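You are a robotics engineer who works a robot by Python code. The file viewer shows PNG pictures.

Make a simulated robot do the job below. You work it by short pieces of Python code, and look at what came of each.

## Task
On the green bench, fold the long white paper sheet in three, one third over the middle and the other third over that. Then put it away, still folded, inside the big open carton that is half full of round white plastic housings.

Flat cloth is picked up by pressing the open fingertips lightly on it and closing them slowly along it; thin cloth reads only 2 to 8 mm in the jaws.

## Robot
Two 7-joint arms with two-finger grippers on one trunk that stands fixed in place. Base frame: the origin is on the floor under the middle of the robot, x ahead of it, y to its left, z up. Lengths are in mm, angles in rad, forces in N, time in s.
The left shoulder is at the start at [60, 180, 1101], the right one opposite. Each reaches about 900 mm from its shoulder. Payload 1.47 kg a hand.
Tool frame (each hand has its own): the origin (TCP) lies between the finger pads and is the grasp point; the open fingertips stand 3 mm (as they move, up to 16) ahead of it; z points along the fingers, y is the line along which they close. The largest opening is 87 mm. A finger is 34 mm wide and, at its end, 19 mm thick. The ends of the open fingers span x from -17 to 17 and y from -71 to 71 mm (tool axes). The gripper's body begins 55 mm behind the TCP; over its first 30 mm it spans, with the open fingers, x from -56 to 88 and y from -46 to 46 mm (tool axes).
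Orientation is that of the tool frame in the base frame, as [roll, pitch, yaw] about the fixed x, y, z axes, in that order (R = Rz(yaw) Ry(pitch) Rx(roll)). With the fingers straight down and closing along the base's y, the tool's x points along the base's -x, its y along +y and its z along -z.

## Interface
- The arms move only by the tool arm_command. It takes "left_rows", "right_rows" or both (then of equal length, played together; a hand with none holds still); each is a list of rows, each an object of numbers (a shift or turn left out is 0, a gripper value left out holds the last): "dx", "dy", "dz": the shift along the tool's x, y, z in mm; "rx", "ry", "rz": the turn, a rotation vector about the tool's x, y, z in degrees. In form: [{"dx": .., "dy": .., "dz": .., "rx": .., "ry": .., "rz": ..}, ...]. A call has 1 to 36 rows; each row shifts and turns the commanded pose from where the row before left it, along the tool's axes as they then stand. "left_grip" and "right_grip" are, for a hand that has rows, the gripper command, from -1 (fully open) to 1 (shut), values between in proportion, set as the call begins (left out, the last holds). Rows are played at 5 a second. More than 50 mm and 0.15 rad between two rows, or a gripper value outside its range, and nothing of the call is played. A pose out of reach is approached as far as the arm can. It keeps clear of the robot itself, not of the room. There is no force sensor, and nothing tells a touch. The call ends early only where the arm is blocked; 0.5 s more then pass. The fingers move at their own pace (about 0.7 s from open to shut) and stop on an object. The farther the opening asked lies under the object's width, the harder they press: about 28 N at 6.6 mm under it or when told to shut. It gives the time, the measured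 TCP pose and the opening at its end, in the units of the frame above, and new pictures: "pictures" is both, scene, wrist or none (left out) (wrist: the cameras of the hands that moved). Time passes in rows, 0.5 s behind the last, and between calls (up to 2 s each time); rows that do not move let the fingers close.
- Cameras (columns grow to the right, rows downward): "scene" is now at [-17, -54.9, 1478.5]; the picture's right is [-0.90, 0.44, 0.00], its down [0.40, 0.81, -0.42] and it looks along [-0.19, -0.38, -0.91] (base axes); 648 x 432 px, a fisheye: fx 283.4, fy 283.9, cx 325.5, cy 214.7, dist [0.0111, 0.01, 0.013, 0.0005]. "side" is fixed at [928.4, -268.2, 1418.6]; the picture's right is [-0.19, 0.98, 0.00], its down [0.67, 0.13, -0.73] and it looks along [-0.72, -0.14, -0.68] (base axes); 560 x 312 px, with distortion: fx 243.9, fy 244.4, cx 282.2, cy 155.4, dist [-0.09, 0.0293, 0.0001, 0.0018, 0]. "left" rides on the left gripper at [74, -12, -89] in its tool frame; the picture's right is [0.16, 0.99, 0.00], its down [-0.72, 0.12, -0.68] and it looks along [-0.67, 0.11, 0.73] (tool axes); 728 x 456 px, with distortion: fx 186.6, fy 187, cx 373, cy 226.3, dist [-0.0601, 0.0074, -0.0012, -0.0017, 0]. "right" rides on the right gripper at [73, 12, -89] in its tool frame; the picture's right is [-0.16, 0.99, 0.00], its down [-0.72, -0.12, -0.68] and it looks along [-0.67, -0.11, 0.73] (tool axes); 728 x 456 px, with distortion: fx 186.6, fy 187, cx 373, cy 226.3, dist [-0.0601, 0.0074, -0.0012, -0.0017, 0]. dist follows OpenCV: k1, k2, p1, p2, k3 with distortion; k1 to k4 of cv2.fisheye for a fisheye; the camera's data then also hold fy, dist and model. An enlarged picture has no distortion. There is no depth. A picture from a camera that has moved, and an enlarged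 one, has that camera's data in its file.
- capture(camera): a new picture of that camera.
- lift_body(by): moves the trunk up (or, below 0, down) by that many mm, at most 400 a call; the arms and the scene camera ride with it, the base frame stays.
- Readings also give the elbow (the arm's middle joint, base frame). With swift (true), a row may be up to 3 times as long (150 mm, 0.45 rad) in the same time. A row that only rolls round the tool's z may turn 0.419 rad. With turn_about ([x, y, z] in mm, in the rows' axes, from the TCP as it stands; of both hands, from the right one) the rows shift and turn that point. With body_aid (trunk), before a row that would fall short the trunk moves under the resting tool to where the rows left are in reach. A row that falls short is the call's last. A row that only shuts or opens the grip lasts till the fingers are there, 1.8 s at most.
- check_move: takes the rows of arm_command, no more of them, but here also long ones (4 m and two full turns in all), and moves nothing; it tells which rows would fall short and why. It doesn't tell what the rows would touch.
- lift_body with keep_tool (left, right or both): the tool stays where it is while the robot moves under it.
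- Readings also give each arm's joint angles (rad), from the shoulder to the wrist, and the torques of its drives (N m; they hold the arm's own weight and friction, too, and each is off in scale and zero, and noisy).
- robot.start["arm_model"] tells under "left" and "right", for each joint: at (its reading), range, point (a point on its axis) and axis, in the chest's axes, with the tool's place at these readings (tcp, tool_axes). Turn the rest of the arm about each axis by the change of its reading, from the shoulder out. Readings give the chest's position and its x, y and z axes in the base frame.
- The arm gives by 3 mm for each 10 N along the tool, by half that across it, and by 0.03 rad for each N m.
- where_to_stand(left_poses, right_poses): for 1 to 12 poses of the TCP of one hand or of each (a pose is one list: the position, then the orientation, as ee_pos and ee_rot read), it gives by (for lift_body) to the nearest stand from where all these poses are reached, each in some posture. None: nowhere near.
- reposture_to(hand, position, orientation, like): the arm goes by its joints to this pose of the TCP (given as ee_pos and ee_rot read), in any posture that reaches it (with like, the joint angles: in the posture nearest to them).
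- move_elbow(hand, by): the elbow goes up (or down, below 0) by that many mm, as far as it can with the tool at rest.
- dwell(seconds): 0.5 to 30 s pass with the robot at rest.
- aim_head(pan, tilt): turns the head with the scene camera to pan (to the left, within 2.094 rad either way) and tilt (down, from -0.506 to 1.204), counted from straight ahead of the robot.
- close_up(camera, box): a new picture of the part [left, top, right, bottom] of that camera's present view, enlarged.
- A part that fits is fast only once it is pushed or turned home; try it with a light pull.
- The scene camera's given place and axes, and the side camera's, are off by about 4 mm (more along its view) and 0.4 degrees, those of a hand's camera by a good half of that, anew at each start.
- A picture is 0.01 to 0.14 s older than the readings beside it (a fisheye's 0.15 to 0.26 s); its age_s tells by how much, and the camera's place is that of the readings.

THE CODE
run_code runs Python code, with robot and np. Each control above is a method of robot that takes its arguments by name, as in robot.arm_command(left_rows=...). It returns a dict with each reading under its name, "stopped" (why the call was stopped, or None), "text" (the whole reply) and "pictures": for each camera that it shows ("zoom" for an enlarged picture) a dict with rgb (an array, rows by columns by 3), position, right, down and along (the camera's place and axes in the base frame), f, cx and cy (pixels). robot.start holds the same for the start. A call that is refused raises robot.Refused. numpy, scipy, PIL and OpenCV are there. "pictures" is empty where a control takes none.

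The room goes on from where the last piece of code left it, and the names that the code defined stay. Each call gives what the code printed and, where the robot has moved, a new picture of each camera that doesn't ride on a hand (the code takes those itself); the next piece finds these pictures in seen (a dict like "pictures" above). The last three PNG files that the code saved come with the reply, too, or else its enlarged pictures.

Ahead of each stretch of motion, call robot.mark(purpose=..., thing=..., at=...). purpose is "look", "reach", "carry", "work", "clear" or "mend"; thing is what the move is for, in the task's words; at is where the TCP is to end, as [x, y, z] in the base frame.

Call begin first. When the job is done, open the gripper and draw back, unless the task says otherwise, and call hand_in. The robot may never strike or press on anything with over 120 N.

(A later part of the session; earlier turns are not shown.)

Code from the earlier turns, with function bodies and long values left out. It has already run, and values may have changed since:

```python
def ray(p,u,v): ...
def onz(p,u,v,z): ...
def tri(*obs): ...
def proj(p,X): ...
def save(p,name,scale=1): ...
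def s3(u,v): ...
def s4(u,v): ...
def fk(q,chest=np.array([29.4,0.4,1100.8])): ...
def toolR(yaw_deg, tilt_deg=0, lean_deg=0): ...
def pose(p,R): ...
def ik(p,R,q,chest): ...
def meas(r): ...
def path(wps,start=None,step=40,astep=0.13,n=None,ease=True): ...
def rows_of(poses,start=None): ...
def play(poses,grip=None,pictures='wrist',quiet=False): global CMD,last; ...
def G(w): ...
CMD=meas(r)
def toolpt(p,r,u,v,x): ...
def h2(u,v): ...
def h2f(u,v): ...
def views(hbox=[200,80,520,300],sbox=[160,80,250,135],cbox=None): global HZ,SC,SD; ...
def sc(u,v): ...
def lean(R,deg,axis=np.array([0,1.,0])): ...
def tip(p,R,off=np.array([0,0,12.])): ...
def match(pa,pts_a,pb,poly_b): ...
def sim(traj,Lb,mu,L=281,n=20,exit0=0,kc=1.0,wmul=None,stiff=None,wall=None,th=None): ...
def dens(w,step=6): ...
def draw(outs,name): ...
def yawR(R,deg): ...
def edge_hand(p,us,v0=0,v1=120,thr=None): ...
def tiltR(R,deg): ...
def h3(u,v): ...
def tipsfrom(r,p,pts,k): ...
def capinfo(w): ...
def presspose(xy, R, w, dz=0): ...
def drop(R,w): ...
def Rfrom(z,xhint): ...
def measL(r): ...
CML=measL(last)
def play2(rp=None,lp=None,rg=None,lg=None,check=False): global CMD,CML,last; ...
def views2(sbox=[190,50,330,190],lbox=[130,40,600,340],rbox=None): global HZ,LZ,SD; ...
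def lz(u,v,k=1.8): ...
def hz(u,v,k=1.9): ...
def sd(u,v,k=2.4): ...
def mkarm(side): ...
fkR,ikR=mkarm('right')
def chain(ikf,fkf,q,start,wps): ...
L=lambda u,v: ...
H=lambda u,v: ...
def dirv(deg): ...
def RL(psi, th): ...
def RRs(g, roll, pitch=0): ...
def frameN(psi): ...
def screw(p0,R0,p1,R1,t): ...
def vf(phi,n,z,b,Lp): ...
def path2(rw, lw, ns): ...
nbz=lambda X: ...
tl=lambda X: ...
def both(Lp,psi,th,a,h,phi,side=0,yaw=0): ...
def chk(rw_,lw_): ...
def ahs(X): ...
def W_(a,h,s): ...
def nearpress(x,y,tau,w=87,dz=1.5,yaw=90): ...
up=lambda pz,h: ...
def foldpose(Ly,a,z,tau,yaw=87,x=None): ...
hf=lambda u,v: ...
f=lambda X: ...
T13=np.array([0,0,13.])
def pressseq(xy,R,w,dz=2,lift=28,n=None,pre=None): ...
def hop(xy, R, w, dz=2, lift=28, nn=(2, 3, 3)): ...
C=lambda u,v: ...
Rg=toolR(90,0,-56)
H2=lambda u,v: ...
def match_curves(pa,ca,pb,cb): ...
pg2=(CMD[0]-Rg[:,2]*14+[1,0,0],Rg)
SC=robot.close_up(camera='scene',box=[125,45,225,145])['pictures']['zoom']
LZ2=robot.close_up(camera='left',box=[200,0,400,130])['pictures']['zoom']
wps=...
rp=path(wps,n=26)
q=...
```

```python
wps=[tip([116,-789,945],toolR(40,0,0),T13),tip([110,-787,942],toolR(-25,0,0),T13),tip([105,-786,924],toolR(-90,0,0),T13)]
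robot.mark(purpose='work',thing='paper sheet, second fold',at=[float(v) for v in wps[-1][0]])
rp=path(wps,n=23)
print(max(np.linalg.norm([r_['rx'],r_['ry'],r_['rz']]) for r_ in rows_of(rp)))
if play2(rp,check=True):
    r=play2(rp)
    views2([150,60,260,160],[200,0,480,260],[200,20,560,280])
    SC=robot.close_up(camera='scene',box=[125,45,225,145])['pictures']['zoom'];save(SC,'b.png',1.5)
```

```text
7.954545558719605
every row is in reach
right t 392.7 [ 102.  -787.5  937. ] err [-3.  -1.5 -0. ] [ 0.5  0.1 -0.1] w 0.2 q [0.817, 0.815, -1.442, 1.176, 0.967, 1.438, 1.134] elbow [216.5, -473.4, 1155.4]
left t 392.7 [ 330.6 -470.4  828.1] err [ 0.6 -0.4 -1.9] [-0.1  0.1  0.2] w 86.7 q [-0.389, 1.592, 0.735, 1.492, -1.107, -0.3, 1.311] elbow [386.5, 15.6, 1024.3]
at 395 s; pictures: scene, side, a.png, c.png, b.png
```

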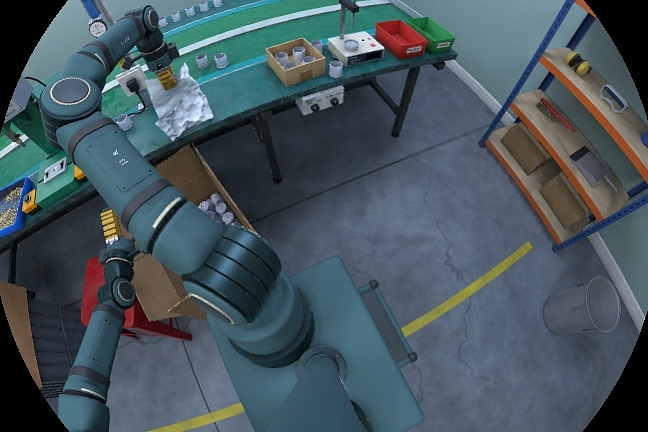

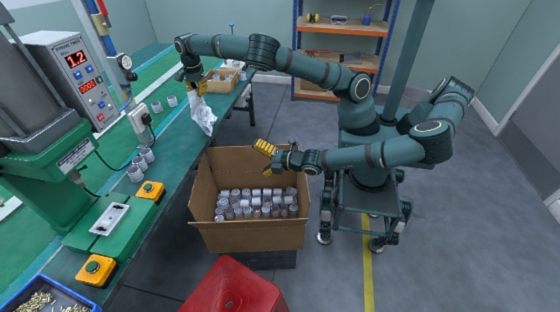

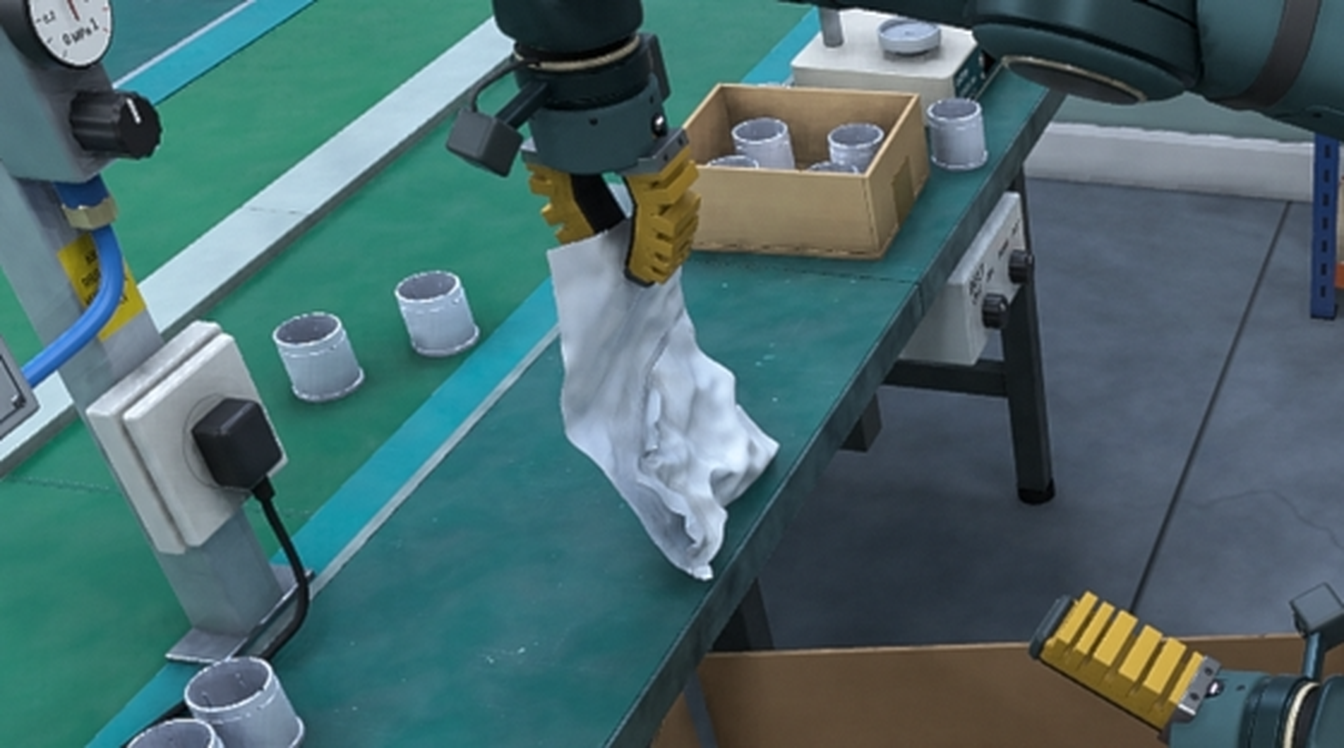

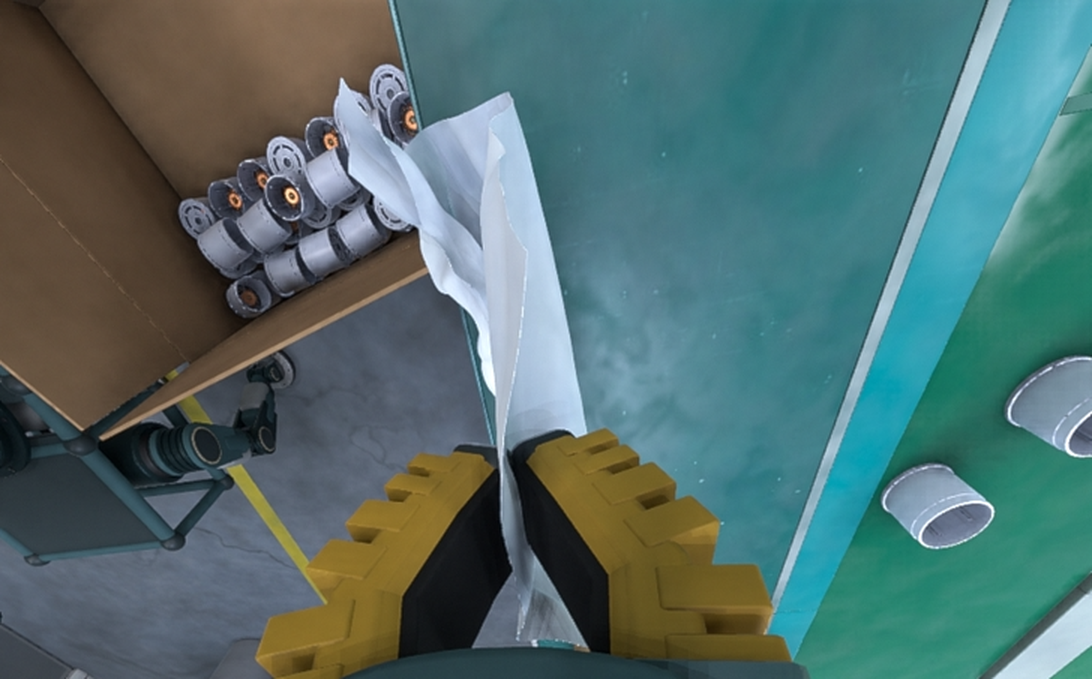

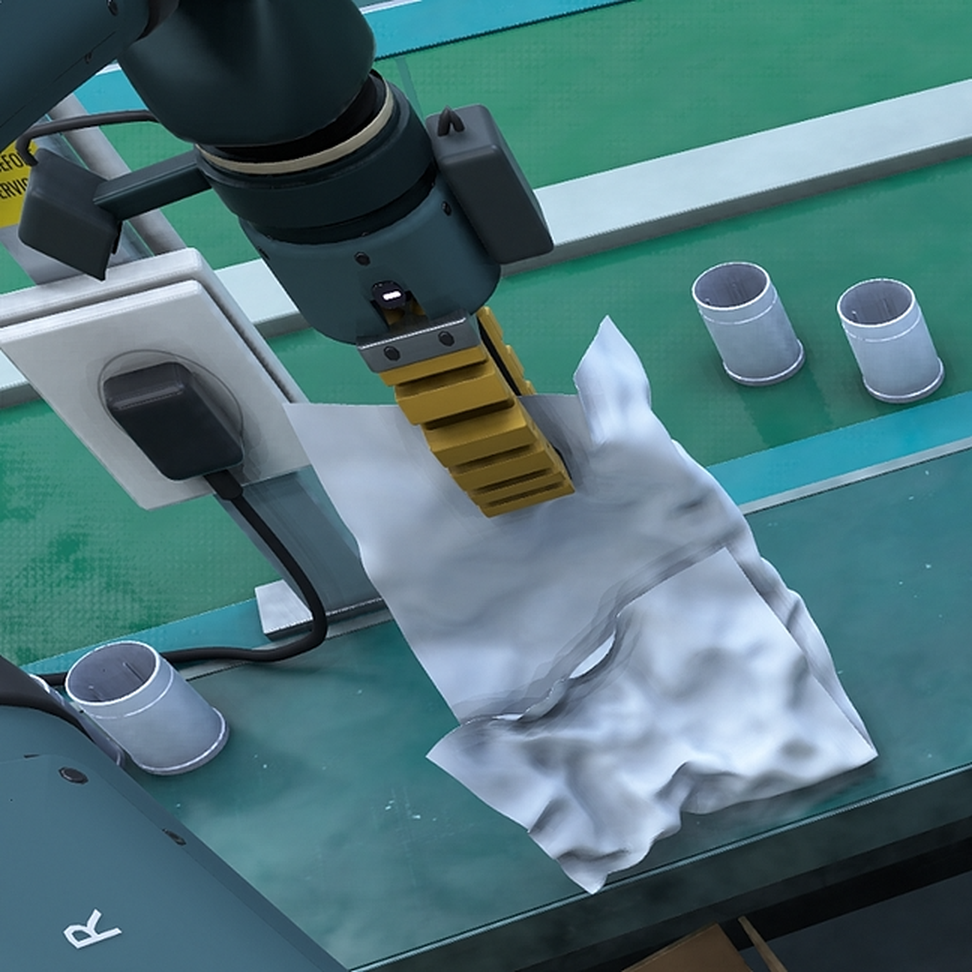

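```python
def SCc(u,v): # scene pixel with the known bias taken out
    p=dict(SC);p['position']=np.array(SC['position'],float)+[0,8,0];return (p,u/1.5,v/1.5)
for nm,obs in dict(foot_px=(sd(707,578),C(595,892)),foot_mx=(sd(778,447),C(877,755)),A2=(sd(548,250),C(283,403)),NB=(sd(645,462),C(427,755),H(343,78)),NF=(sd(690,345),C(727,546)),kink=(sd(565,435),H(510,93))).items():
    print(nm,tri(*obs))
SD2=robot.close_up(camera='side',box=[180,85,230,145])['pictures']['zoom'];save(SD2,'a.png',2.4)
LZ=robot.close_up(camera='left',box=[200,0,480,200])['pictures']['zoom'];save(LZ,'b.png',1.5)
```

```text
foot_px (array([ 173.7, -746.4,  763.1]), [2.3, 2.3])
foot_mx (array([  28.7, -763.7,  763.8]), [7.8, 7.8])
A2 (array([ 164.3, -794.9,  971.9]), [5.0, 5.0])
NB (array([ 193.3, -752.4,  856.5]), [0.7, 0.6, 0.6])
NF (array([  48.8, -799.6,  855.4]), [14.4, 14.4])
kink (array([ 185. , -798.8,  864.6]), [2.8, 2.8])
at 398 s; pictures: a.png, b.png
```

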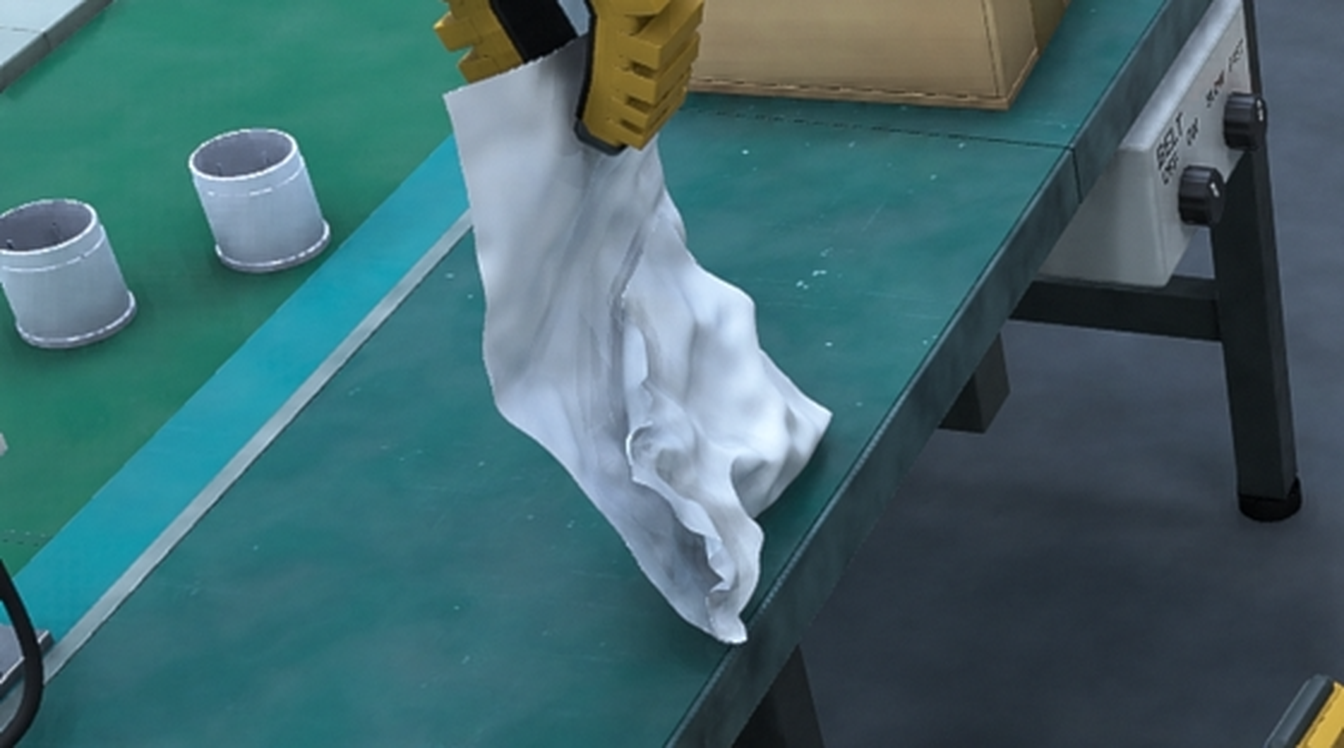

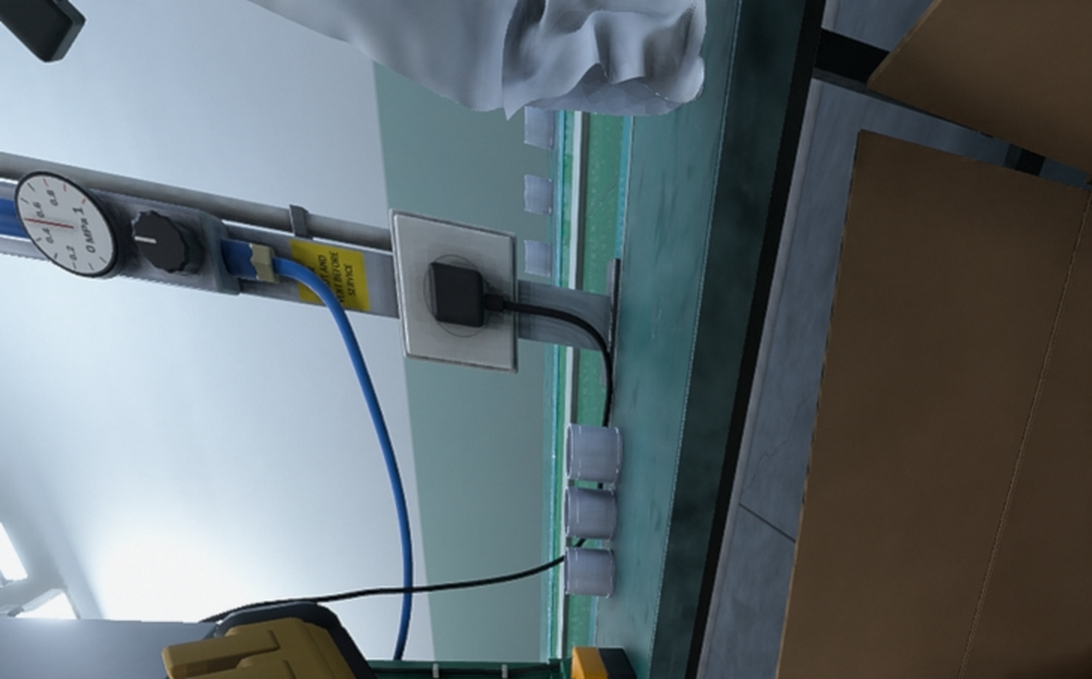

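```python
wps=[tip([105,-809,920],toolR(-90,0,7),T13),tip([105,-813,907],toolR(-90,0,16),T13),tip([105,-812,890],toolR(-90,0,32),T13)]
robot.mark(purpose='work',thing='paper sheet, second fold',at=[float(v) for v in wps[-1][0]])
rp=path(wps,n=10)
if play2(rp,check=True):
    r=play2(rp)
    views2([165,85,245,145],[200,0,480,200],[200,20,560,280])
    SC=robot.close_up(camera='scene',box=[130,60,220,150])['pictures']['zoom'];save(SC,'b.png',1.5)
```

```text
every row is in reach
right t 400.2 [ 103.1 -804.7  900.4] err [-1.9  0.4 -0.6] [0.5 0.3 0.2] w 0.2 q [0.579, 0.73, -1.408, 1.653, 1.386, 0.675, 0.689] elbow [246.8, -428.4, 1194.8]
left t 400.2 [ 330.5 -470.4  828.1] err [ 0.5 -0.4 -1.9] [-0.1  0.1  0.2] w 86.7 q [-0.389, 1.593, 0.733, 1.491, -1.11, -0.302, 1.311] elbow [386.5, 15.6, 1024.3]
at 402 s; pictures: scene, side, a.png, c.png, b.png
```

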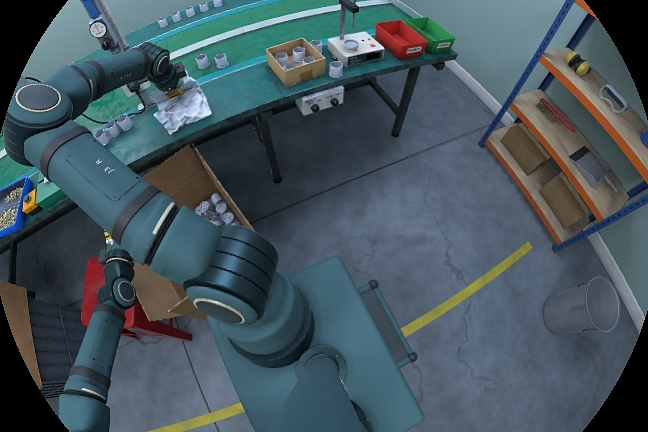

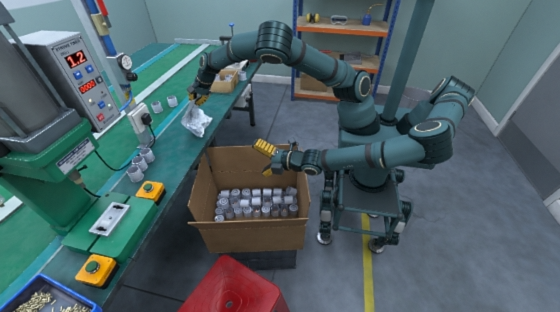

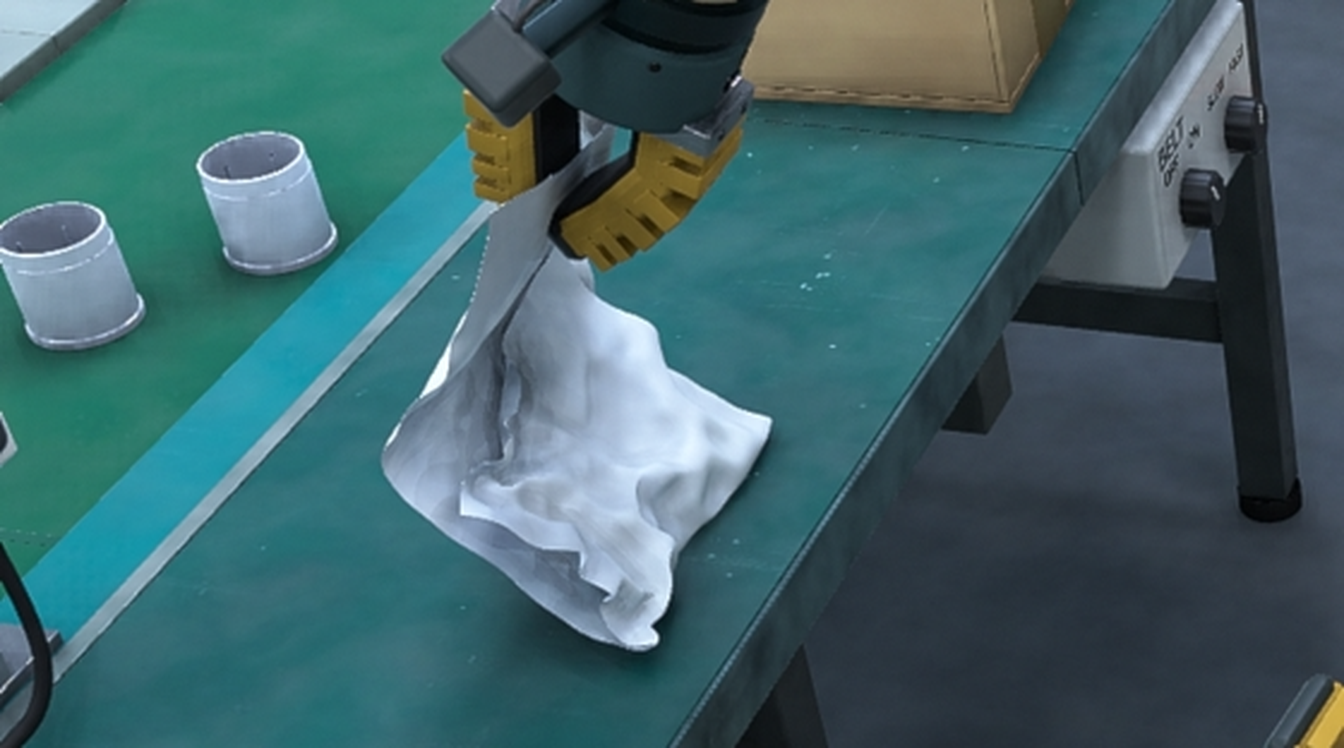

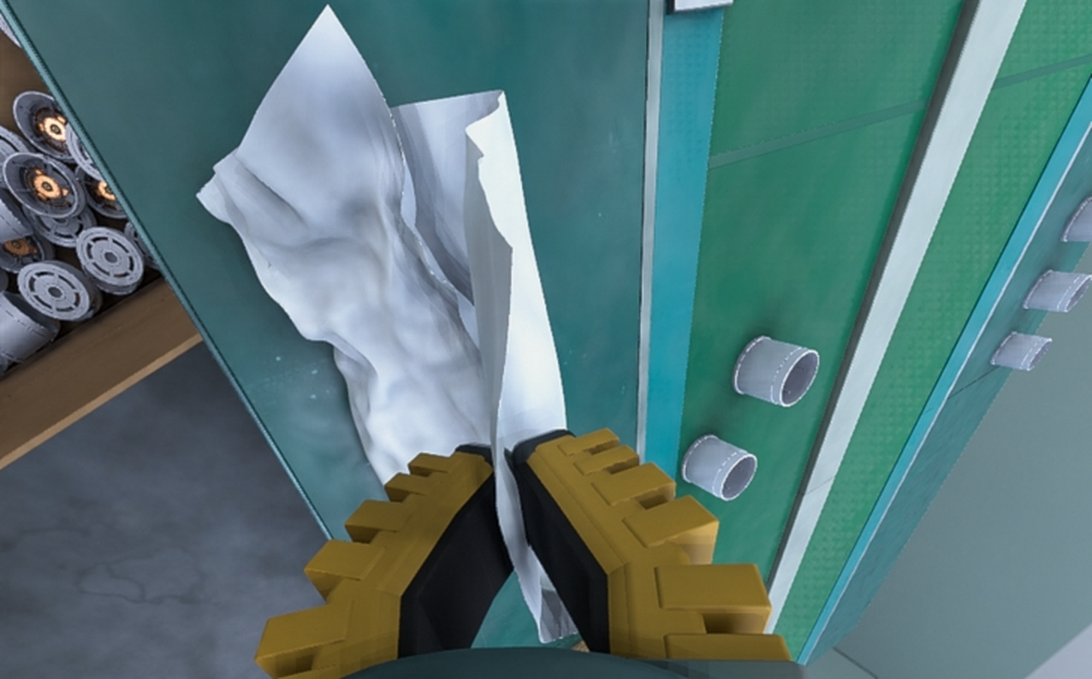

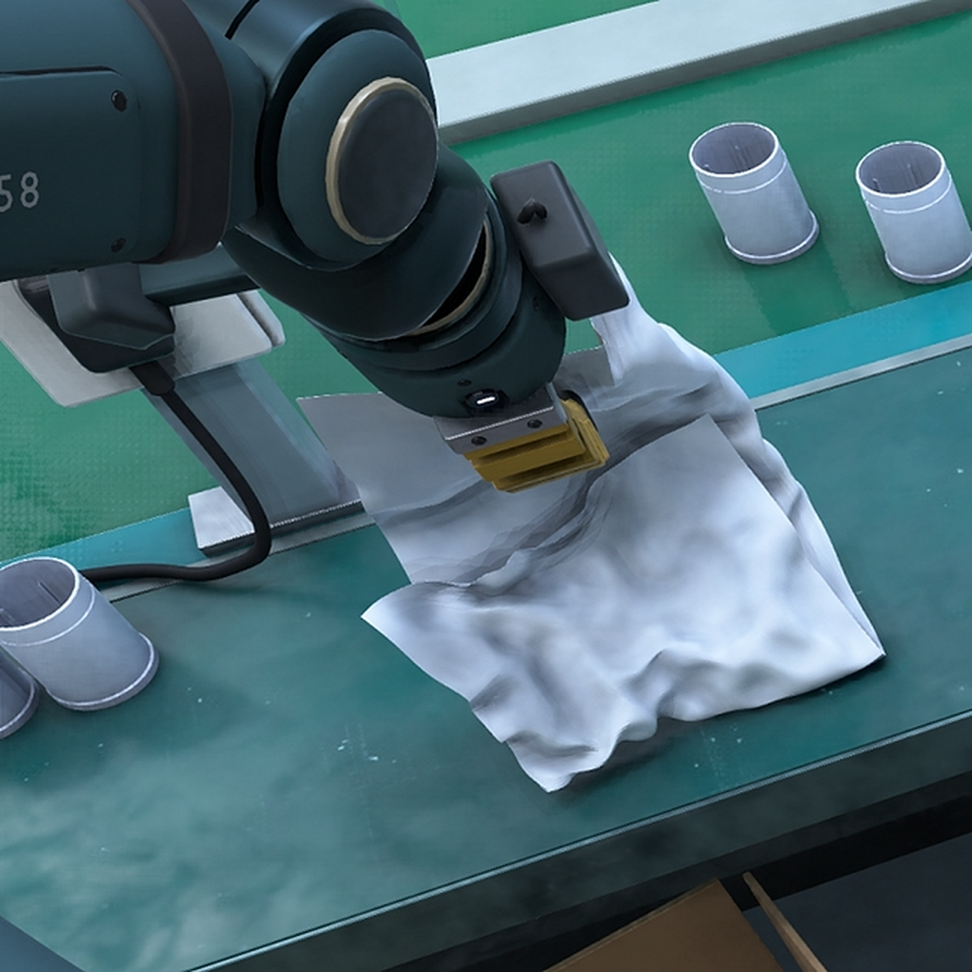

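```python
P={}
for nm,obs in dict(foot_px=(sd(652,645),C(549,792),H(197,196)),foot_mx=(sd(772,420),C(885,654)),A2=(sd(490,215),C(297,399),H(512,247)),NB=(sd(461,514),C(361,616),H(328,5)),kink=(sd(384,462),H(503,92))).items():
    P[nm]=tri(*obs);print(nm,P[nm])
print(np.linalg.norm(P['A2'][0]-P['kink'][0]),np.linalg.norm(P['foot_px'][0]-P['kink'][0]))
print(onz(*sd(772,420),752),onz(*sd(652,645),755))
print(tri(sd(652,645),H(197,196)),tri(C(297,399),H(512,247)))
```

```text
foot_px (array([ 177.6, -772.2,  765.8]), [5.6, 5.7, 0.2])
foot_mx (array([  29.4, -790.5,  762.1]), [6.2, 6.2])
A2 (array([ 166.9, -794.2,  931.7]), [6.3, 5.1, 1.3])
NB (array([ 202.8, -812.8,  835.8]), [5.7, 5.6, 0.5])
kink (array([ 183.9, -850.6,  834.9]), [3.0, 3.0])
113.3146062959229 104.69508106878756
[  23.28965574 -790.75359845  752.        ] [ 171.13238972 -773.69095646  755.        ]
(array([ 176.8, -771.3,  759.4]), [1.2, 1.2]) (array([ 166.7, -793.7,  936.9]), [1.5, 1.5])
at 402 s; pictures: none, as the robot has not moved
```

```python
wps=[tip([105,-813,860],toolR(-90,0,47),T13),tip([105,-813,830],toolR(-90,0,58),T13),tip([105,-813,805],toolR(-90,0,64),T13)]
robot.mark(purpose='work',thing='paper sheet, second fold',at=[float(v) for v in wps[-1][0]])
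rp=path(wps,n=11)
q=np.array(last['right_joint angles'])
for P_,R_ in rp[::2]:
    q,e=ikR(P_,R_,q);print(q.round(2),round(e,1))
if play2(rp,check=True):
    r=play2(rp)
    views2([165,95,245,150],[200,0,480,200],[200,20,560,280])
    SC=robot.close_up(camera='scene',box=[130,60,220,150])['pictures']['zoom'];save(SC,'b.png',1.5)
```

```text
[ 0.57  0.72 -1.39  1.68  1.44  0.63  0.64] 0.0
[ 0.55  0.74 -1.39  1.76  1.76  0.56  0.36] 0.0
[ 0.53  0.86 -1.44  1.83  2.13  0.63  0.12] 0.0
[ 0.53  1.   -1.48  1.88  2.43  0.73 -0.03] 0.0
[ 0.54  1.14 -1.49  1.92  2.7   0.81 -0.11] 0.0
[ 0.59  1.68 -1.82  1.92  2.84  0.98  0.4 ] 1.9
every row is in reach
right t 405.9 [ 101.3 -801.7  810.9] err [-3.7 -0.4  0.2] [0.1 0.2 0.2] w 0.2 q [0.564, 1.436, -1.616, 1.918, 2.869, 0.923, 0.073] elbow [344.0, -405.5, 975.8]
left t 405.9 [ 330.2 -470.3  828.1] err [ 0.2 -0.3 -1.9] [-0.1  0.1  0.2] w 86.7 q [-0.389, 1.597, 0.735, 1.491, -1.11, -0.3, 1.309] elbow [386.3, 16.2, 1023.9]
at 408 s; pictures: scene, side, a.png, c.png, b.png
```

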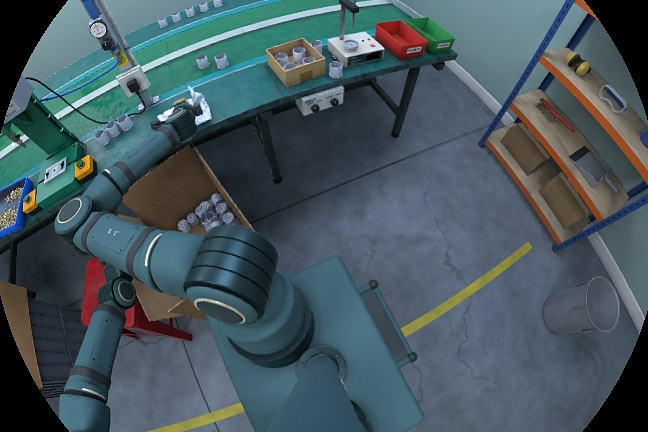

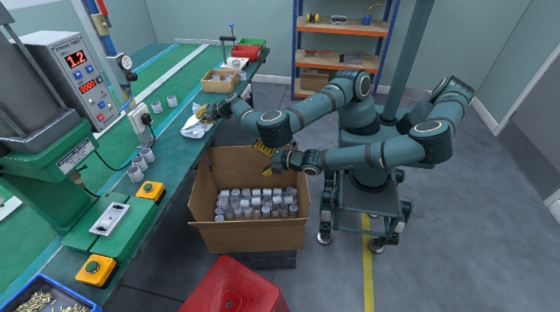

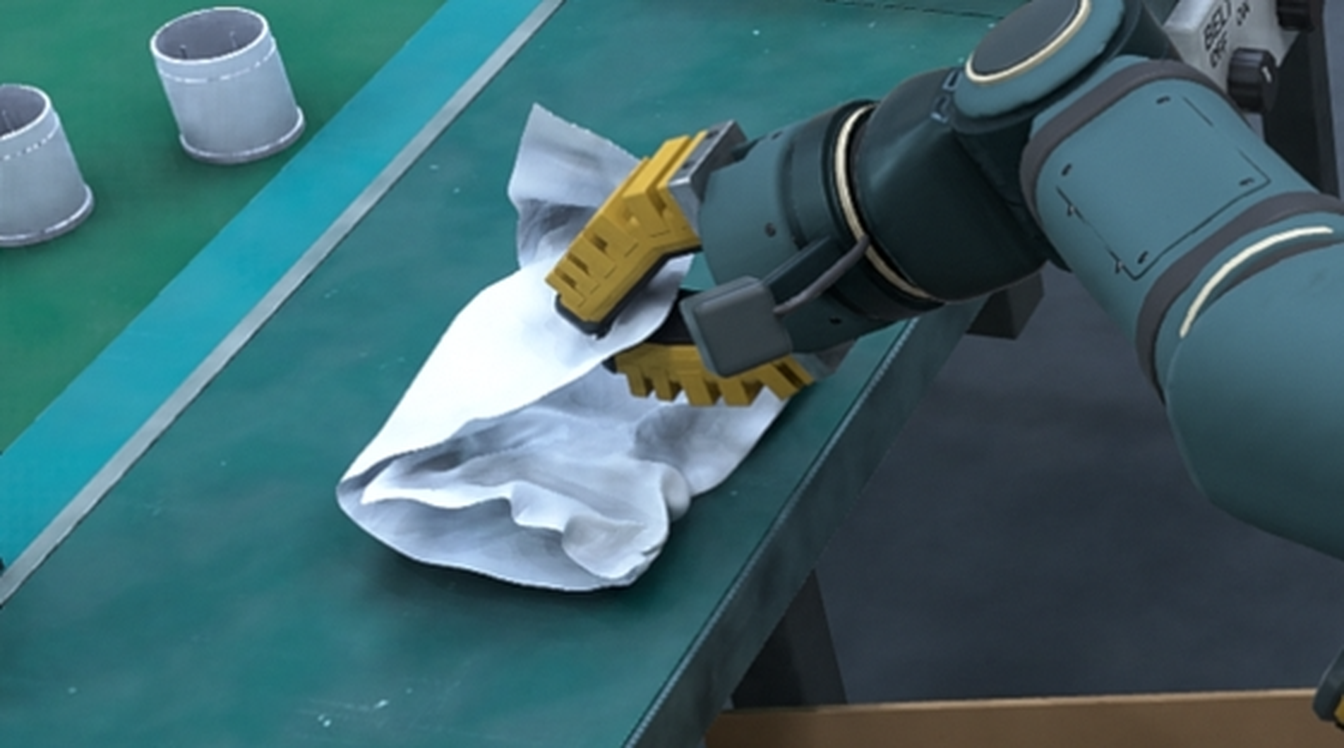

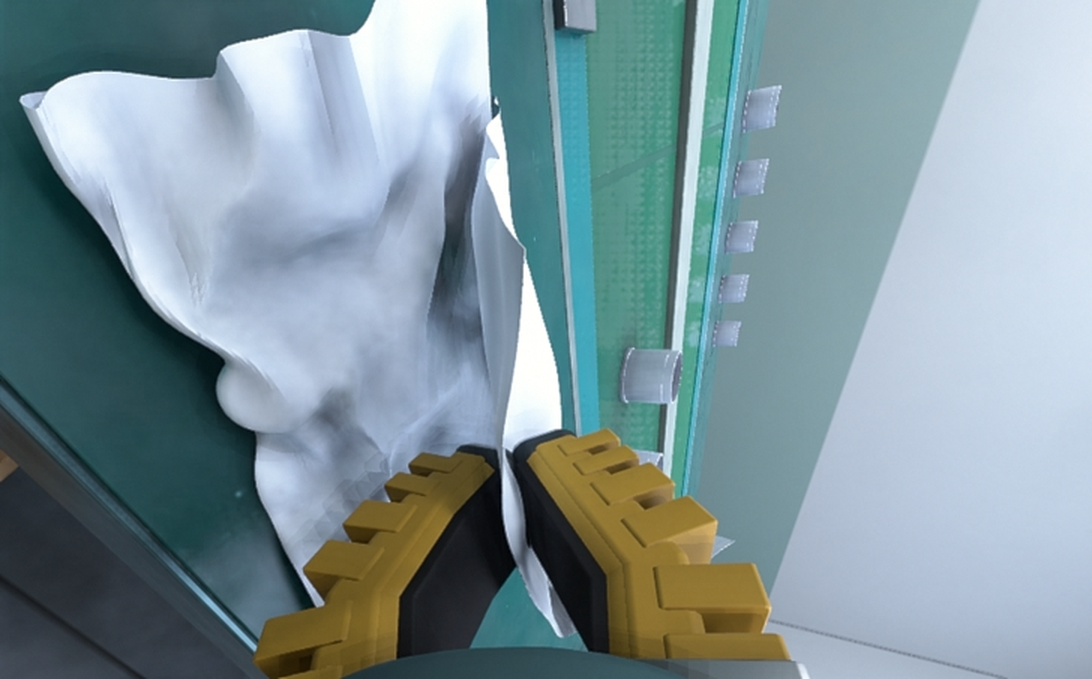

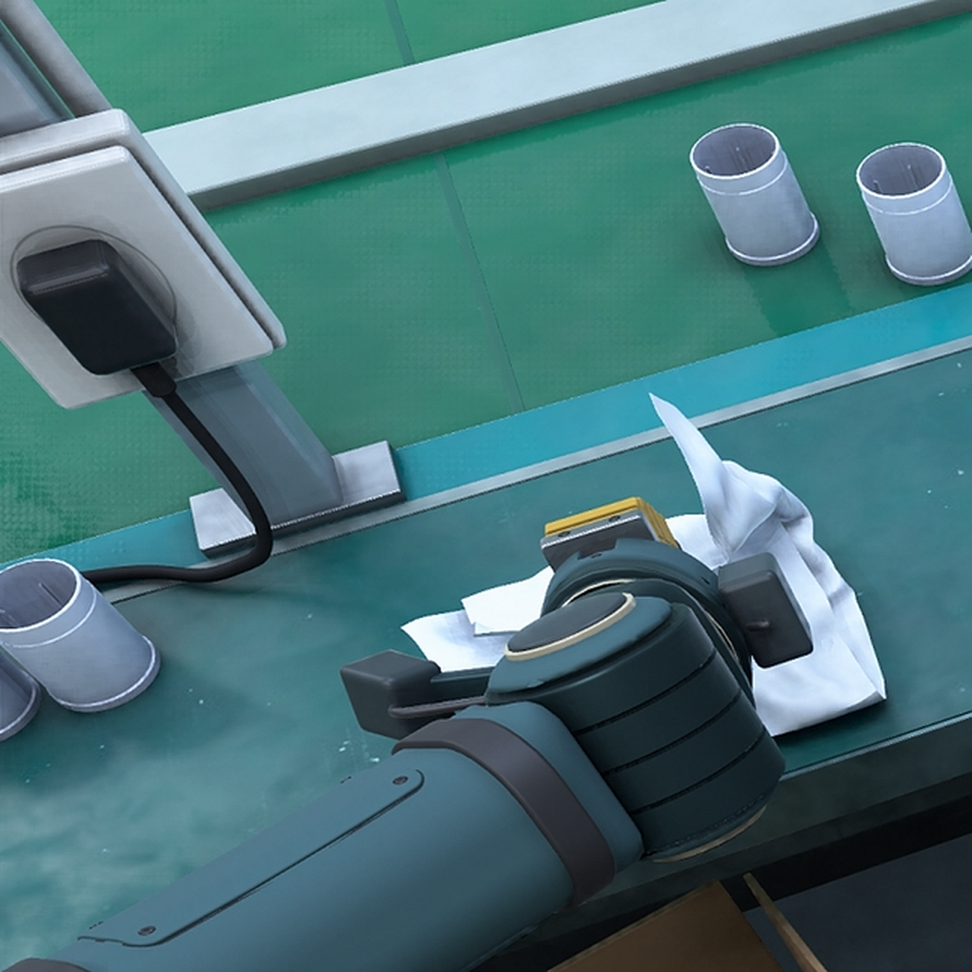

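```python
SCb=dict(SC);SCb['position']=np.array(SC['position'],float)+[0,11,0];Cb=lambda u,v:(SCb,u/1.5,v/1.5)
for nm,obs in dict(A1=(sd(535,103),Cb(650,393),H(737,541)),foot_px=(sd(645,560),H(20,97)),A2=(sd(610,352),H(524,248)),NB=(sd(362,502),Cb(401,627)),kink=(sd(337,490),H(497,100)),kink2=(sd(337,490),Cb(462,599))).items():
    P[nm]=tri(*obs);print(nm,P[nm])
print(onz(*Cb(886,698),752))
print(robot.start['arm_model']['right'])
SC2=robot.close_up(camera='scene',box=[175,85,225,135])['pictures']['zoom'];save(SC2,'b.png',1.5)
SD2=robot.close_up(camera='side',box=[180,97,220,140])['pictures']['zoom'];save(SD2,'a.png',2.4)
LZ=robot.close_up(camera='left',box=[250,0,450,130])['pictures']['zoom'];save(LZ,'c.png',1.5)
```

```text
A1 (array([  68.5, -841.1,  864.7]), [5.6, 3.7, 4.4])
foot_px (array([ 187.9, -766. ,  774.4]), [3.1, 3.1])
A2 (array([ 168.8, -767.2,  841. ]), [0.4, 0.4])
NB (array([ 204.8, -846.2,  799.6]), [2.1, 2.1])
kink (array([ 184.3, -869.4,  785.1]), [1.2, 1.2])
kink2 (array([ 183.5, -871. ,  785.3]), [2.4, 2.4])
[  36.23302766 -775.97642618  752.        ]
{'at': [0.42708, 0.08988, -0.03892, 2.35305, -0.55659, 0.61104, -0.0192], 'range': [[-2.25147, 2.25147], [-1.46608, 2.05949], [-2.56563, 2.56563], [0.03491, 2.56563], [-2.86234, 2.86234], [-2.00713, 2.00713], [-3.00197, 3.00197]], 'point': [[30.0, -122.9, -155.6], [30.0, -179.7, 0.0], [38.9, -220.8, 100.8], [93.1, -331.4, 327.0], [180.5, -352.9, 257.2], [311.5, -355.5, 70.0], [311.5, -355.5, 0.0]], 'axis': [[0.0, 0.3429, -0.9394], [0.4143, 0.855, 0.3121], [0.0817, -0.3765, 0.9228], [0.4493, 0.8404, 0.3031], [0.5735, -0.0112, -0.8191], [0.0196, 0.9998, 0.0], [0.0, 0.0, -1.0]], 'slides': [False, False, False, False, False, False, False], 'tcp': [311.5, -355.5, -122.4], 'tool_axes': [[-1.0, 0.0004, 0.0],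 [0.0004, 1.0, 0.0], [0.0, 0.0, -1.0]]}
at 412 s; pictures: b.png, a.png, c.png
```

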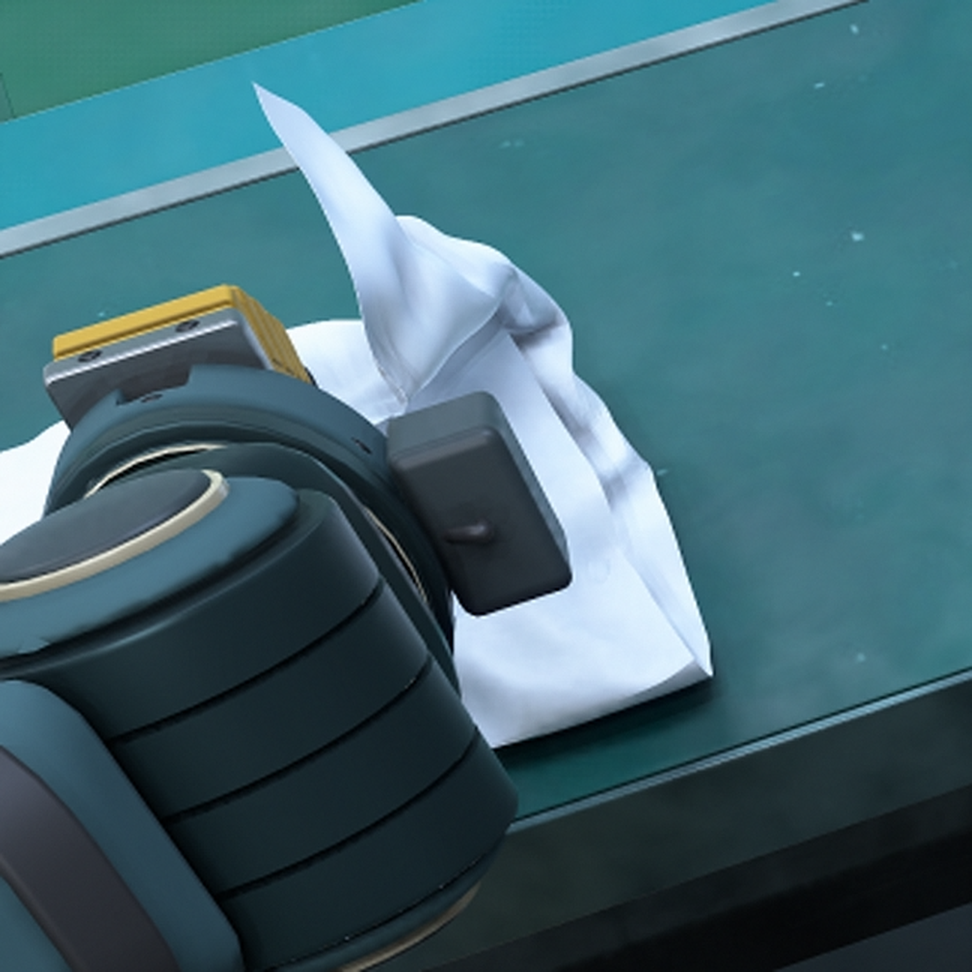

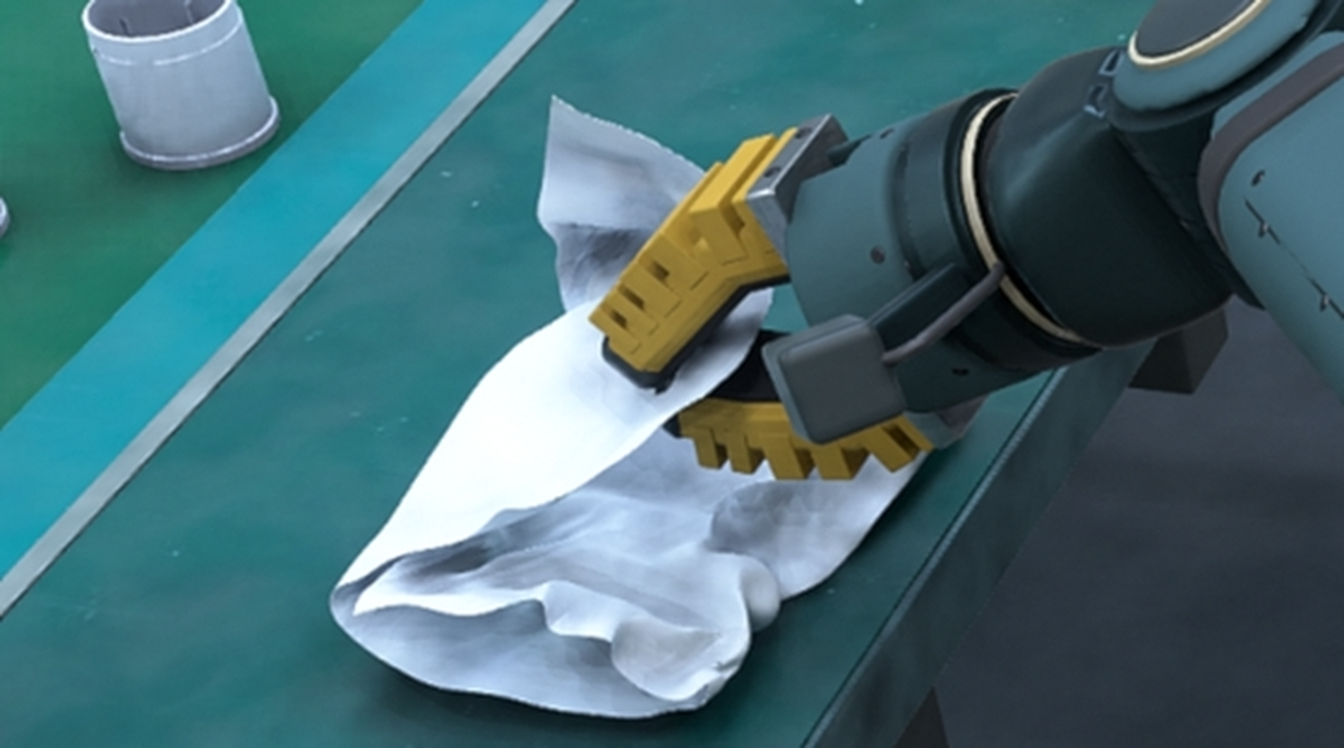

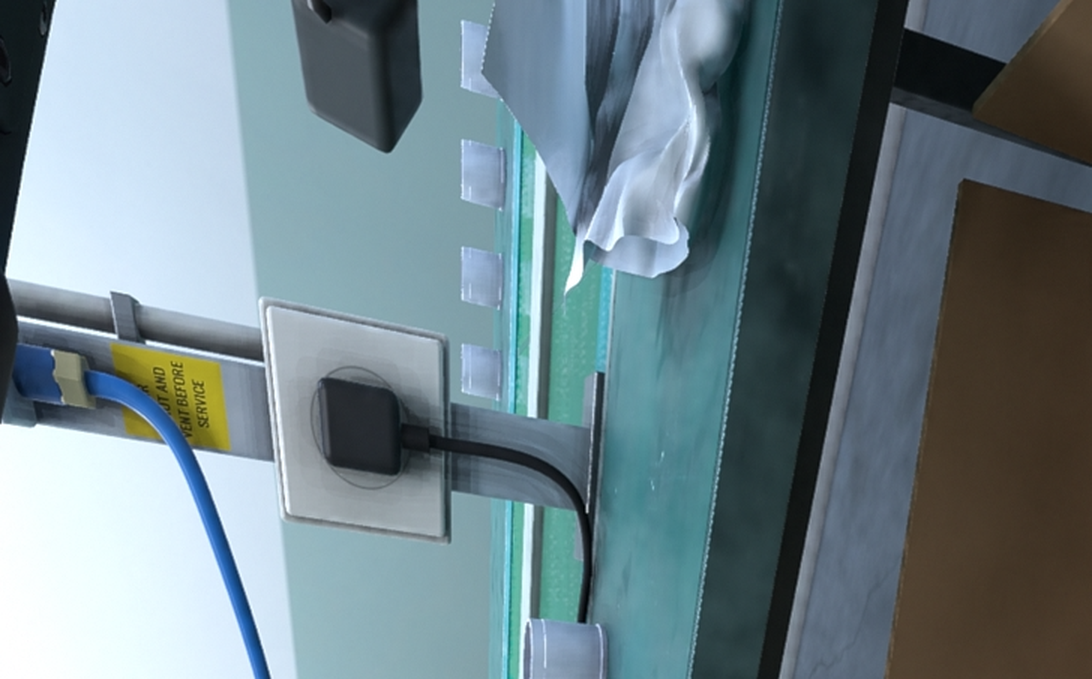

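```python
wps=[tip([105,-812,782],toolR(-90,0,59),T13)]
lw=[(np.array([400,-300,835.]),RL(-90,16)),(np.array([500,-80,870.]),RL(-75,25))]
N=14
lp=path(lw,start=CML,n=N)
rp=[CMD]*5+path(wps,n=6)+[wps[-1]]*3
q=np.array(last['right_joint angles'])
for P_,R_ in rp[4:11:2]:
    q,e=ikR(P_,R_,q);print(q.round(2),round(e,1),fkR(q)[2][3].round())
print(max(np.linalg.norm([r_['dx'],r_['dy'],r_['dz']]) for r_ in rows_of(lp,CML)))
robot.mark(purpose='work',thing='paper sheet, second fold',at=[float(v) for v in wps[-1][0]])
if play2(rp,lp,check=True):
    r=play2(rp,lp)
    views2([165,95,245,150],[200,0,480,200],[200,20,560,280])
    SC=robot.close_up(camera='scene',box=[150,70,230,150])['pictures']['zoom'];save(SC,'b.png',1.5)
```

```text
[ 0.59  1.69 -1.82  1.92  2.84  0.99  0.41] 1.9 [ 341. -386.  890.]
[ 0.6   1.69 -1.81  1.91  2.83  0.99  0.41] 0.0 [ 340. -387.  889.]
[ 0.6   1.68 -1.8   1.9   2.79  0.99  0.42] 0.0 [ 339. -389.  891.]
[ 0.6   1.68 -1.79  1.89  2.77  1.    0.43] 0.0 [ 338. -391.  892.]
33.1242219625469
every row is in reach
right t 415.3 [ 103.1 -801.9  789.7] err [-1.9 -1.   1. ] [0.4 0.3 0.3] w 0.2 q [0.578, 1.408, -1.581, 1.883, 2.761, 0.895, 0.103] elbow [342.5, -412.6, 979.2]
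left t 415.3 [501.  -82.9 864.9] err [ 1.  -2.9 -5.1] [-0.3 -0.1  0.3] w 86.7 q [0.386, 0.932, 0.665, 2.114, -1.278, -0.248, 1.491] elbow [356.1, 336.3, 1150.3]
at 418 s; pictures: scene, side, a.png, c.png, b.png
```

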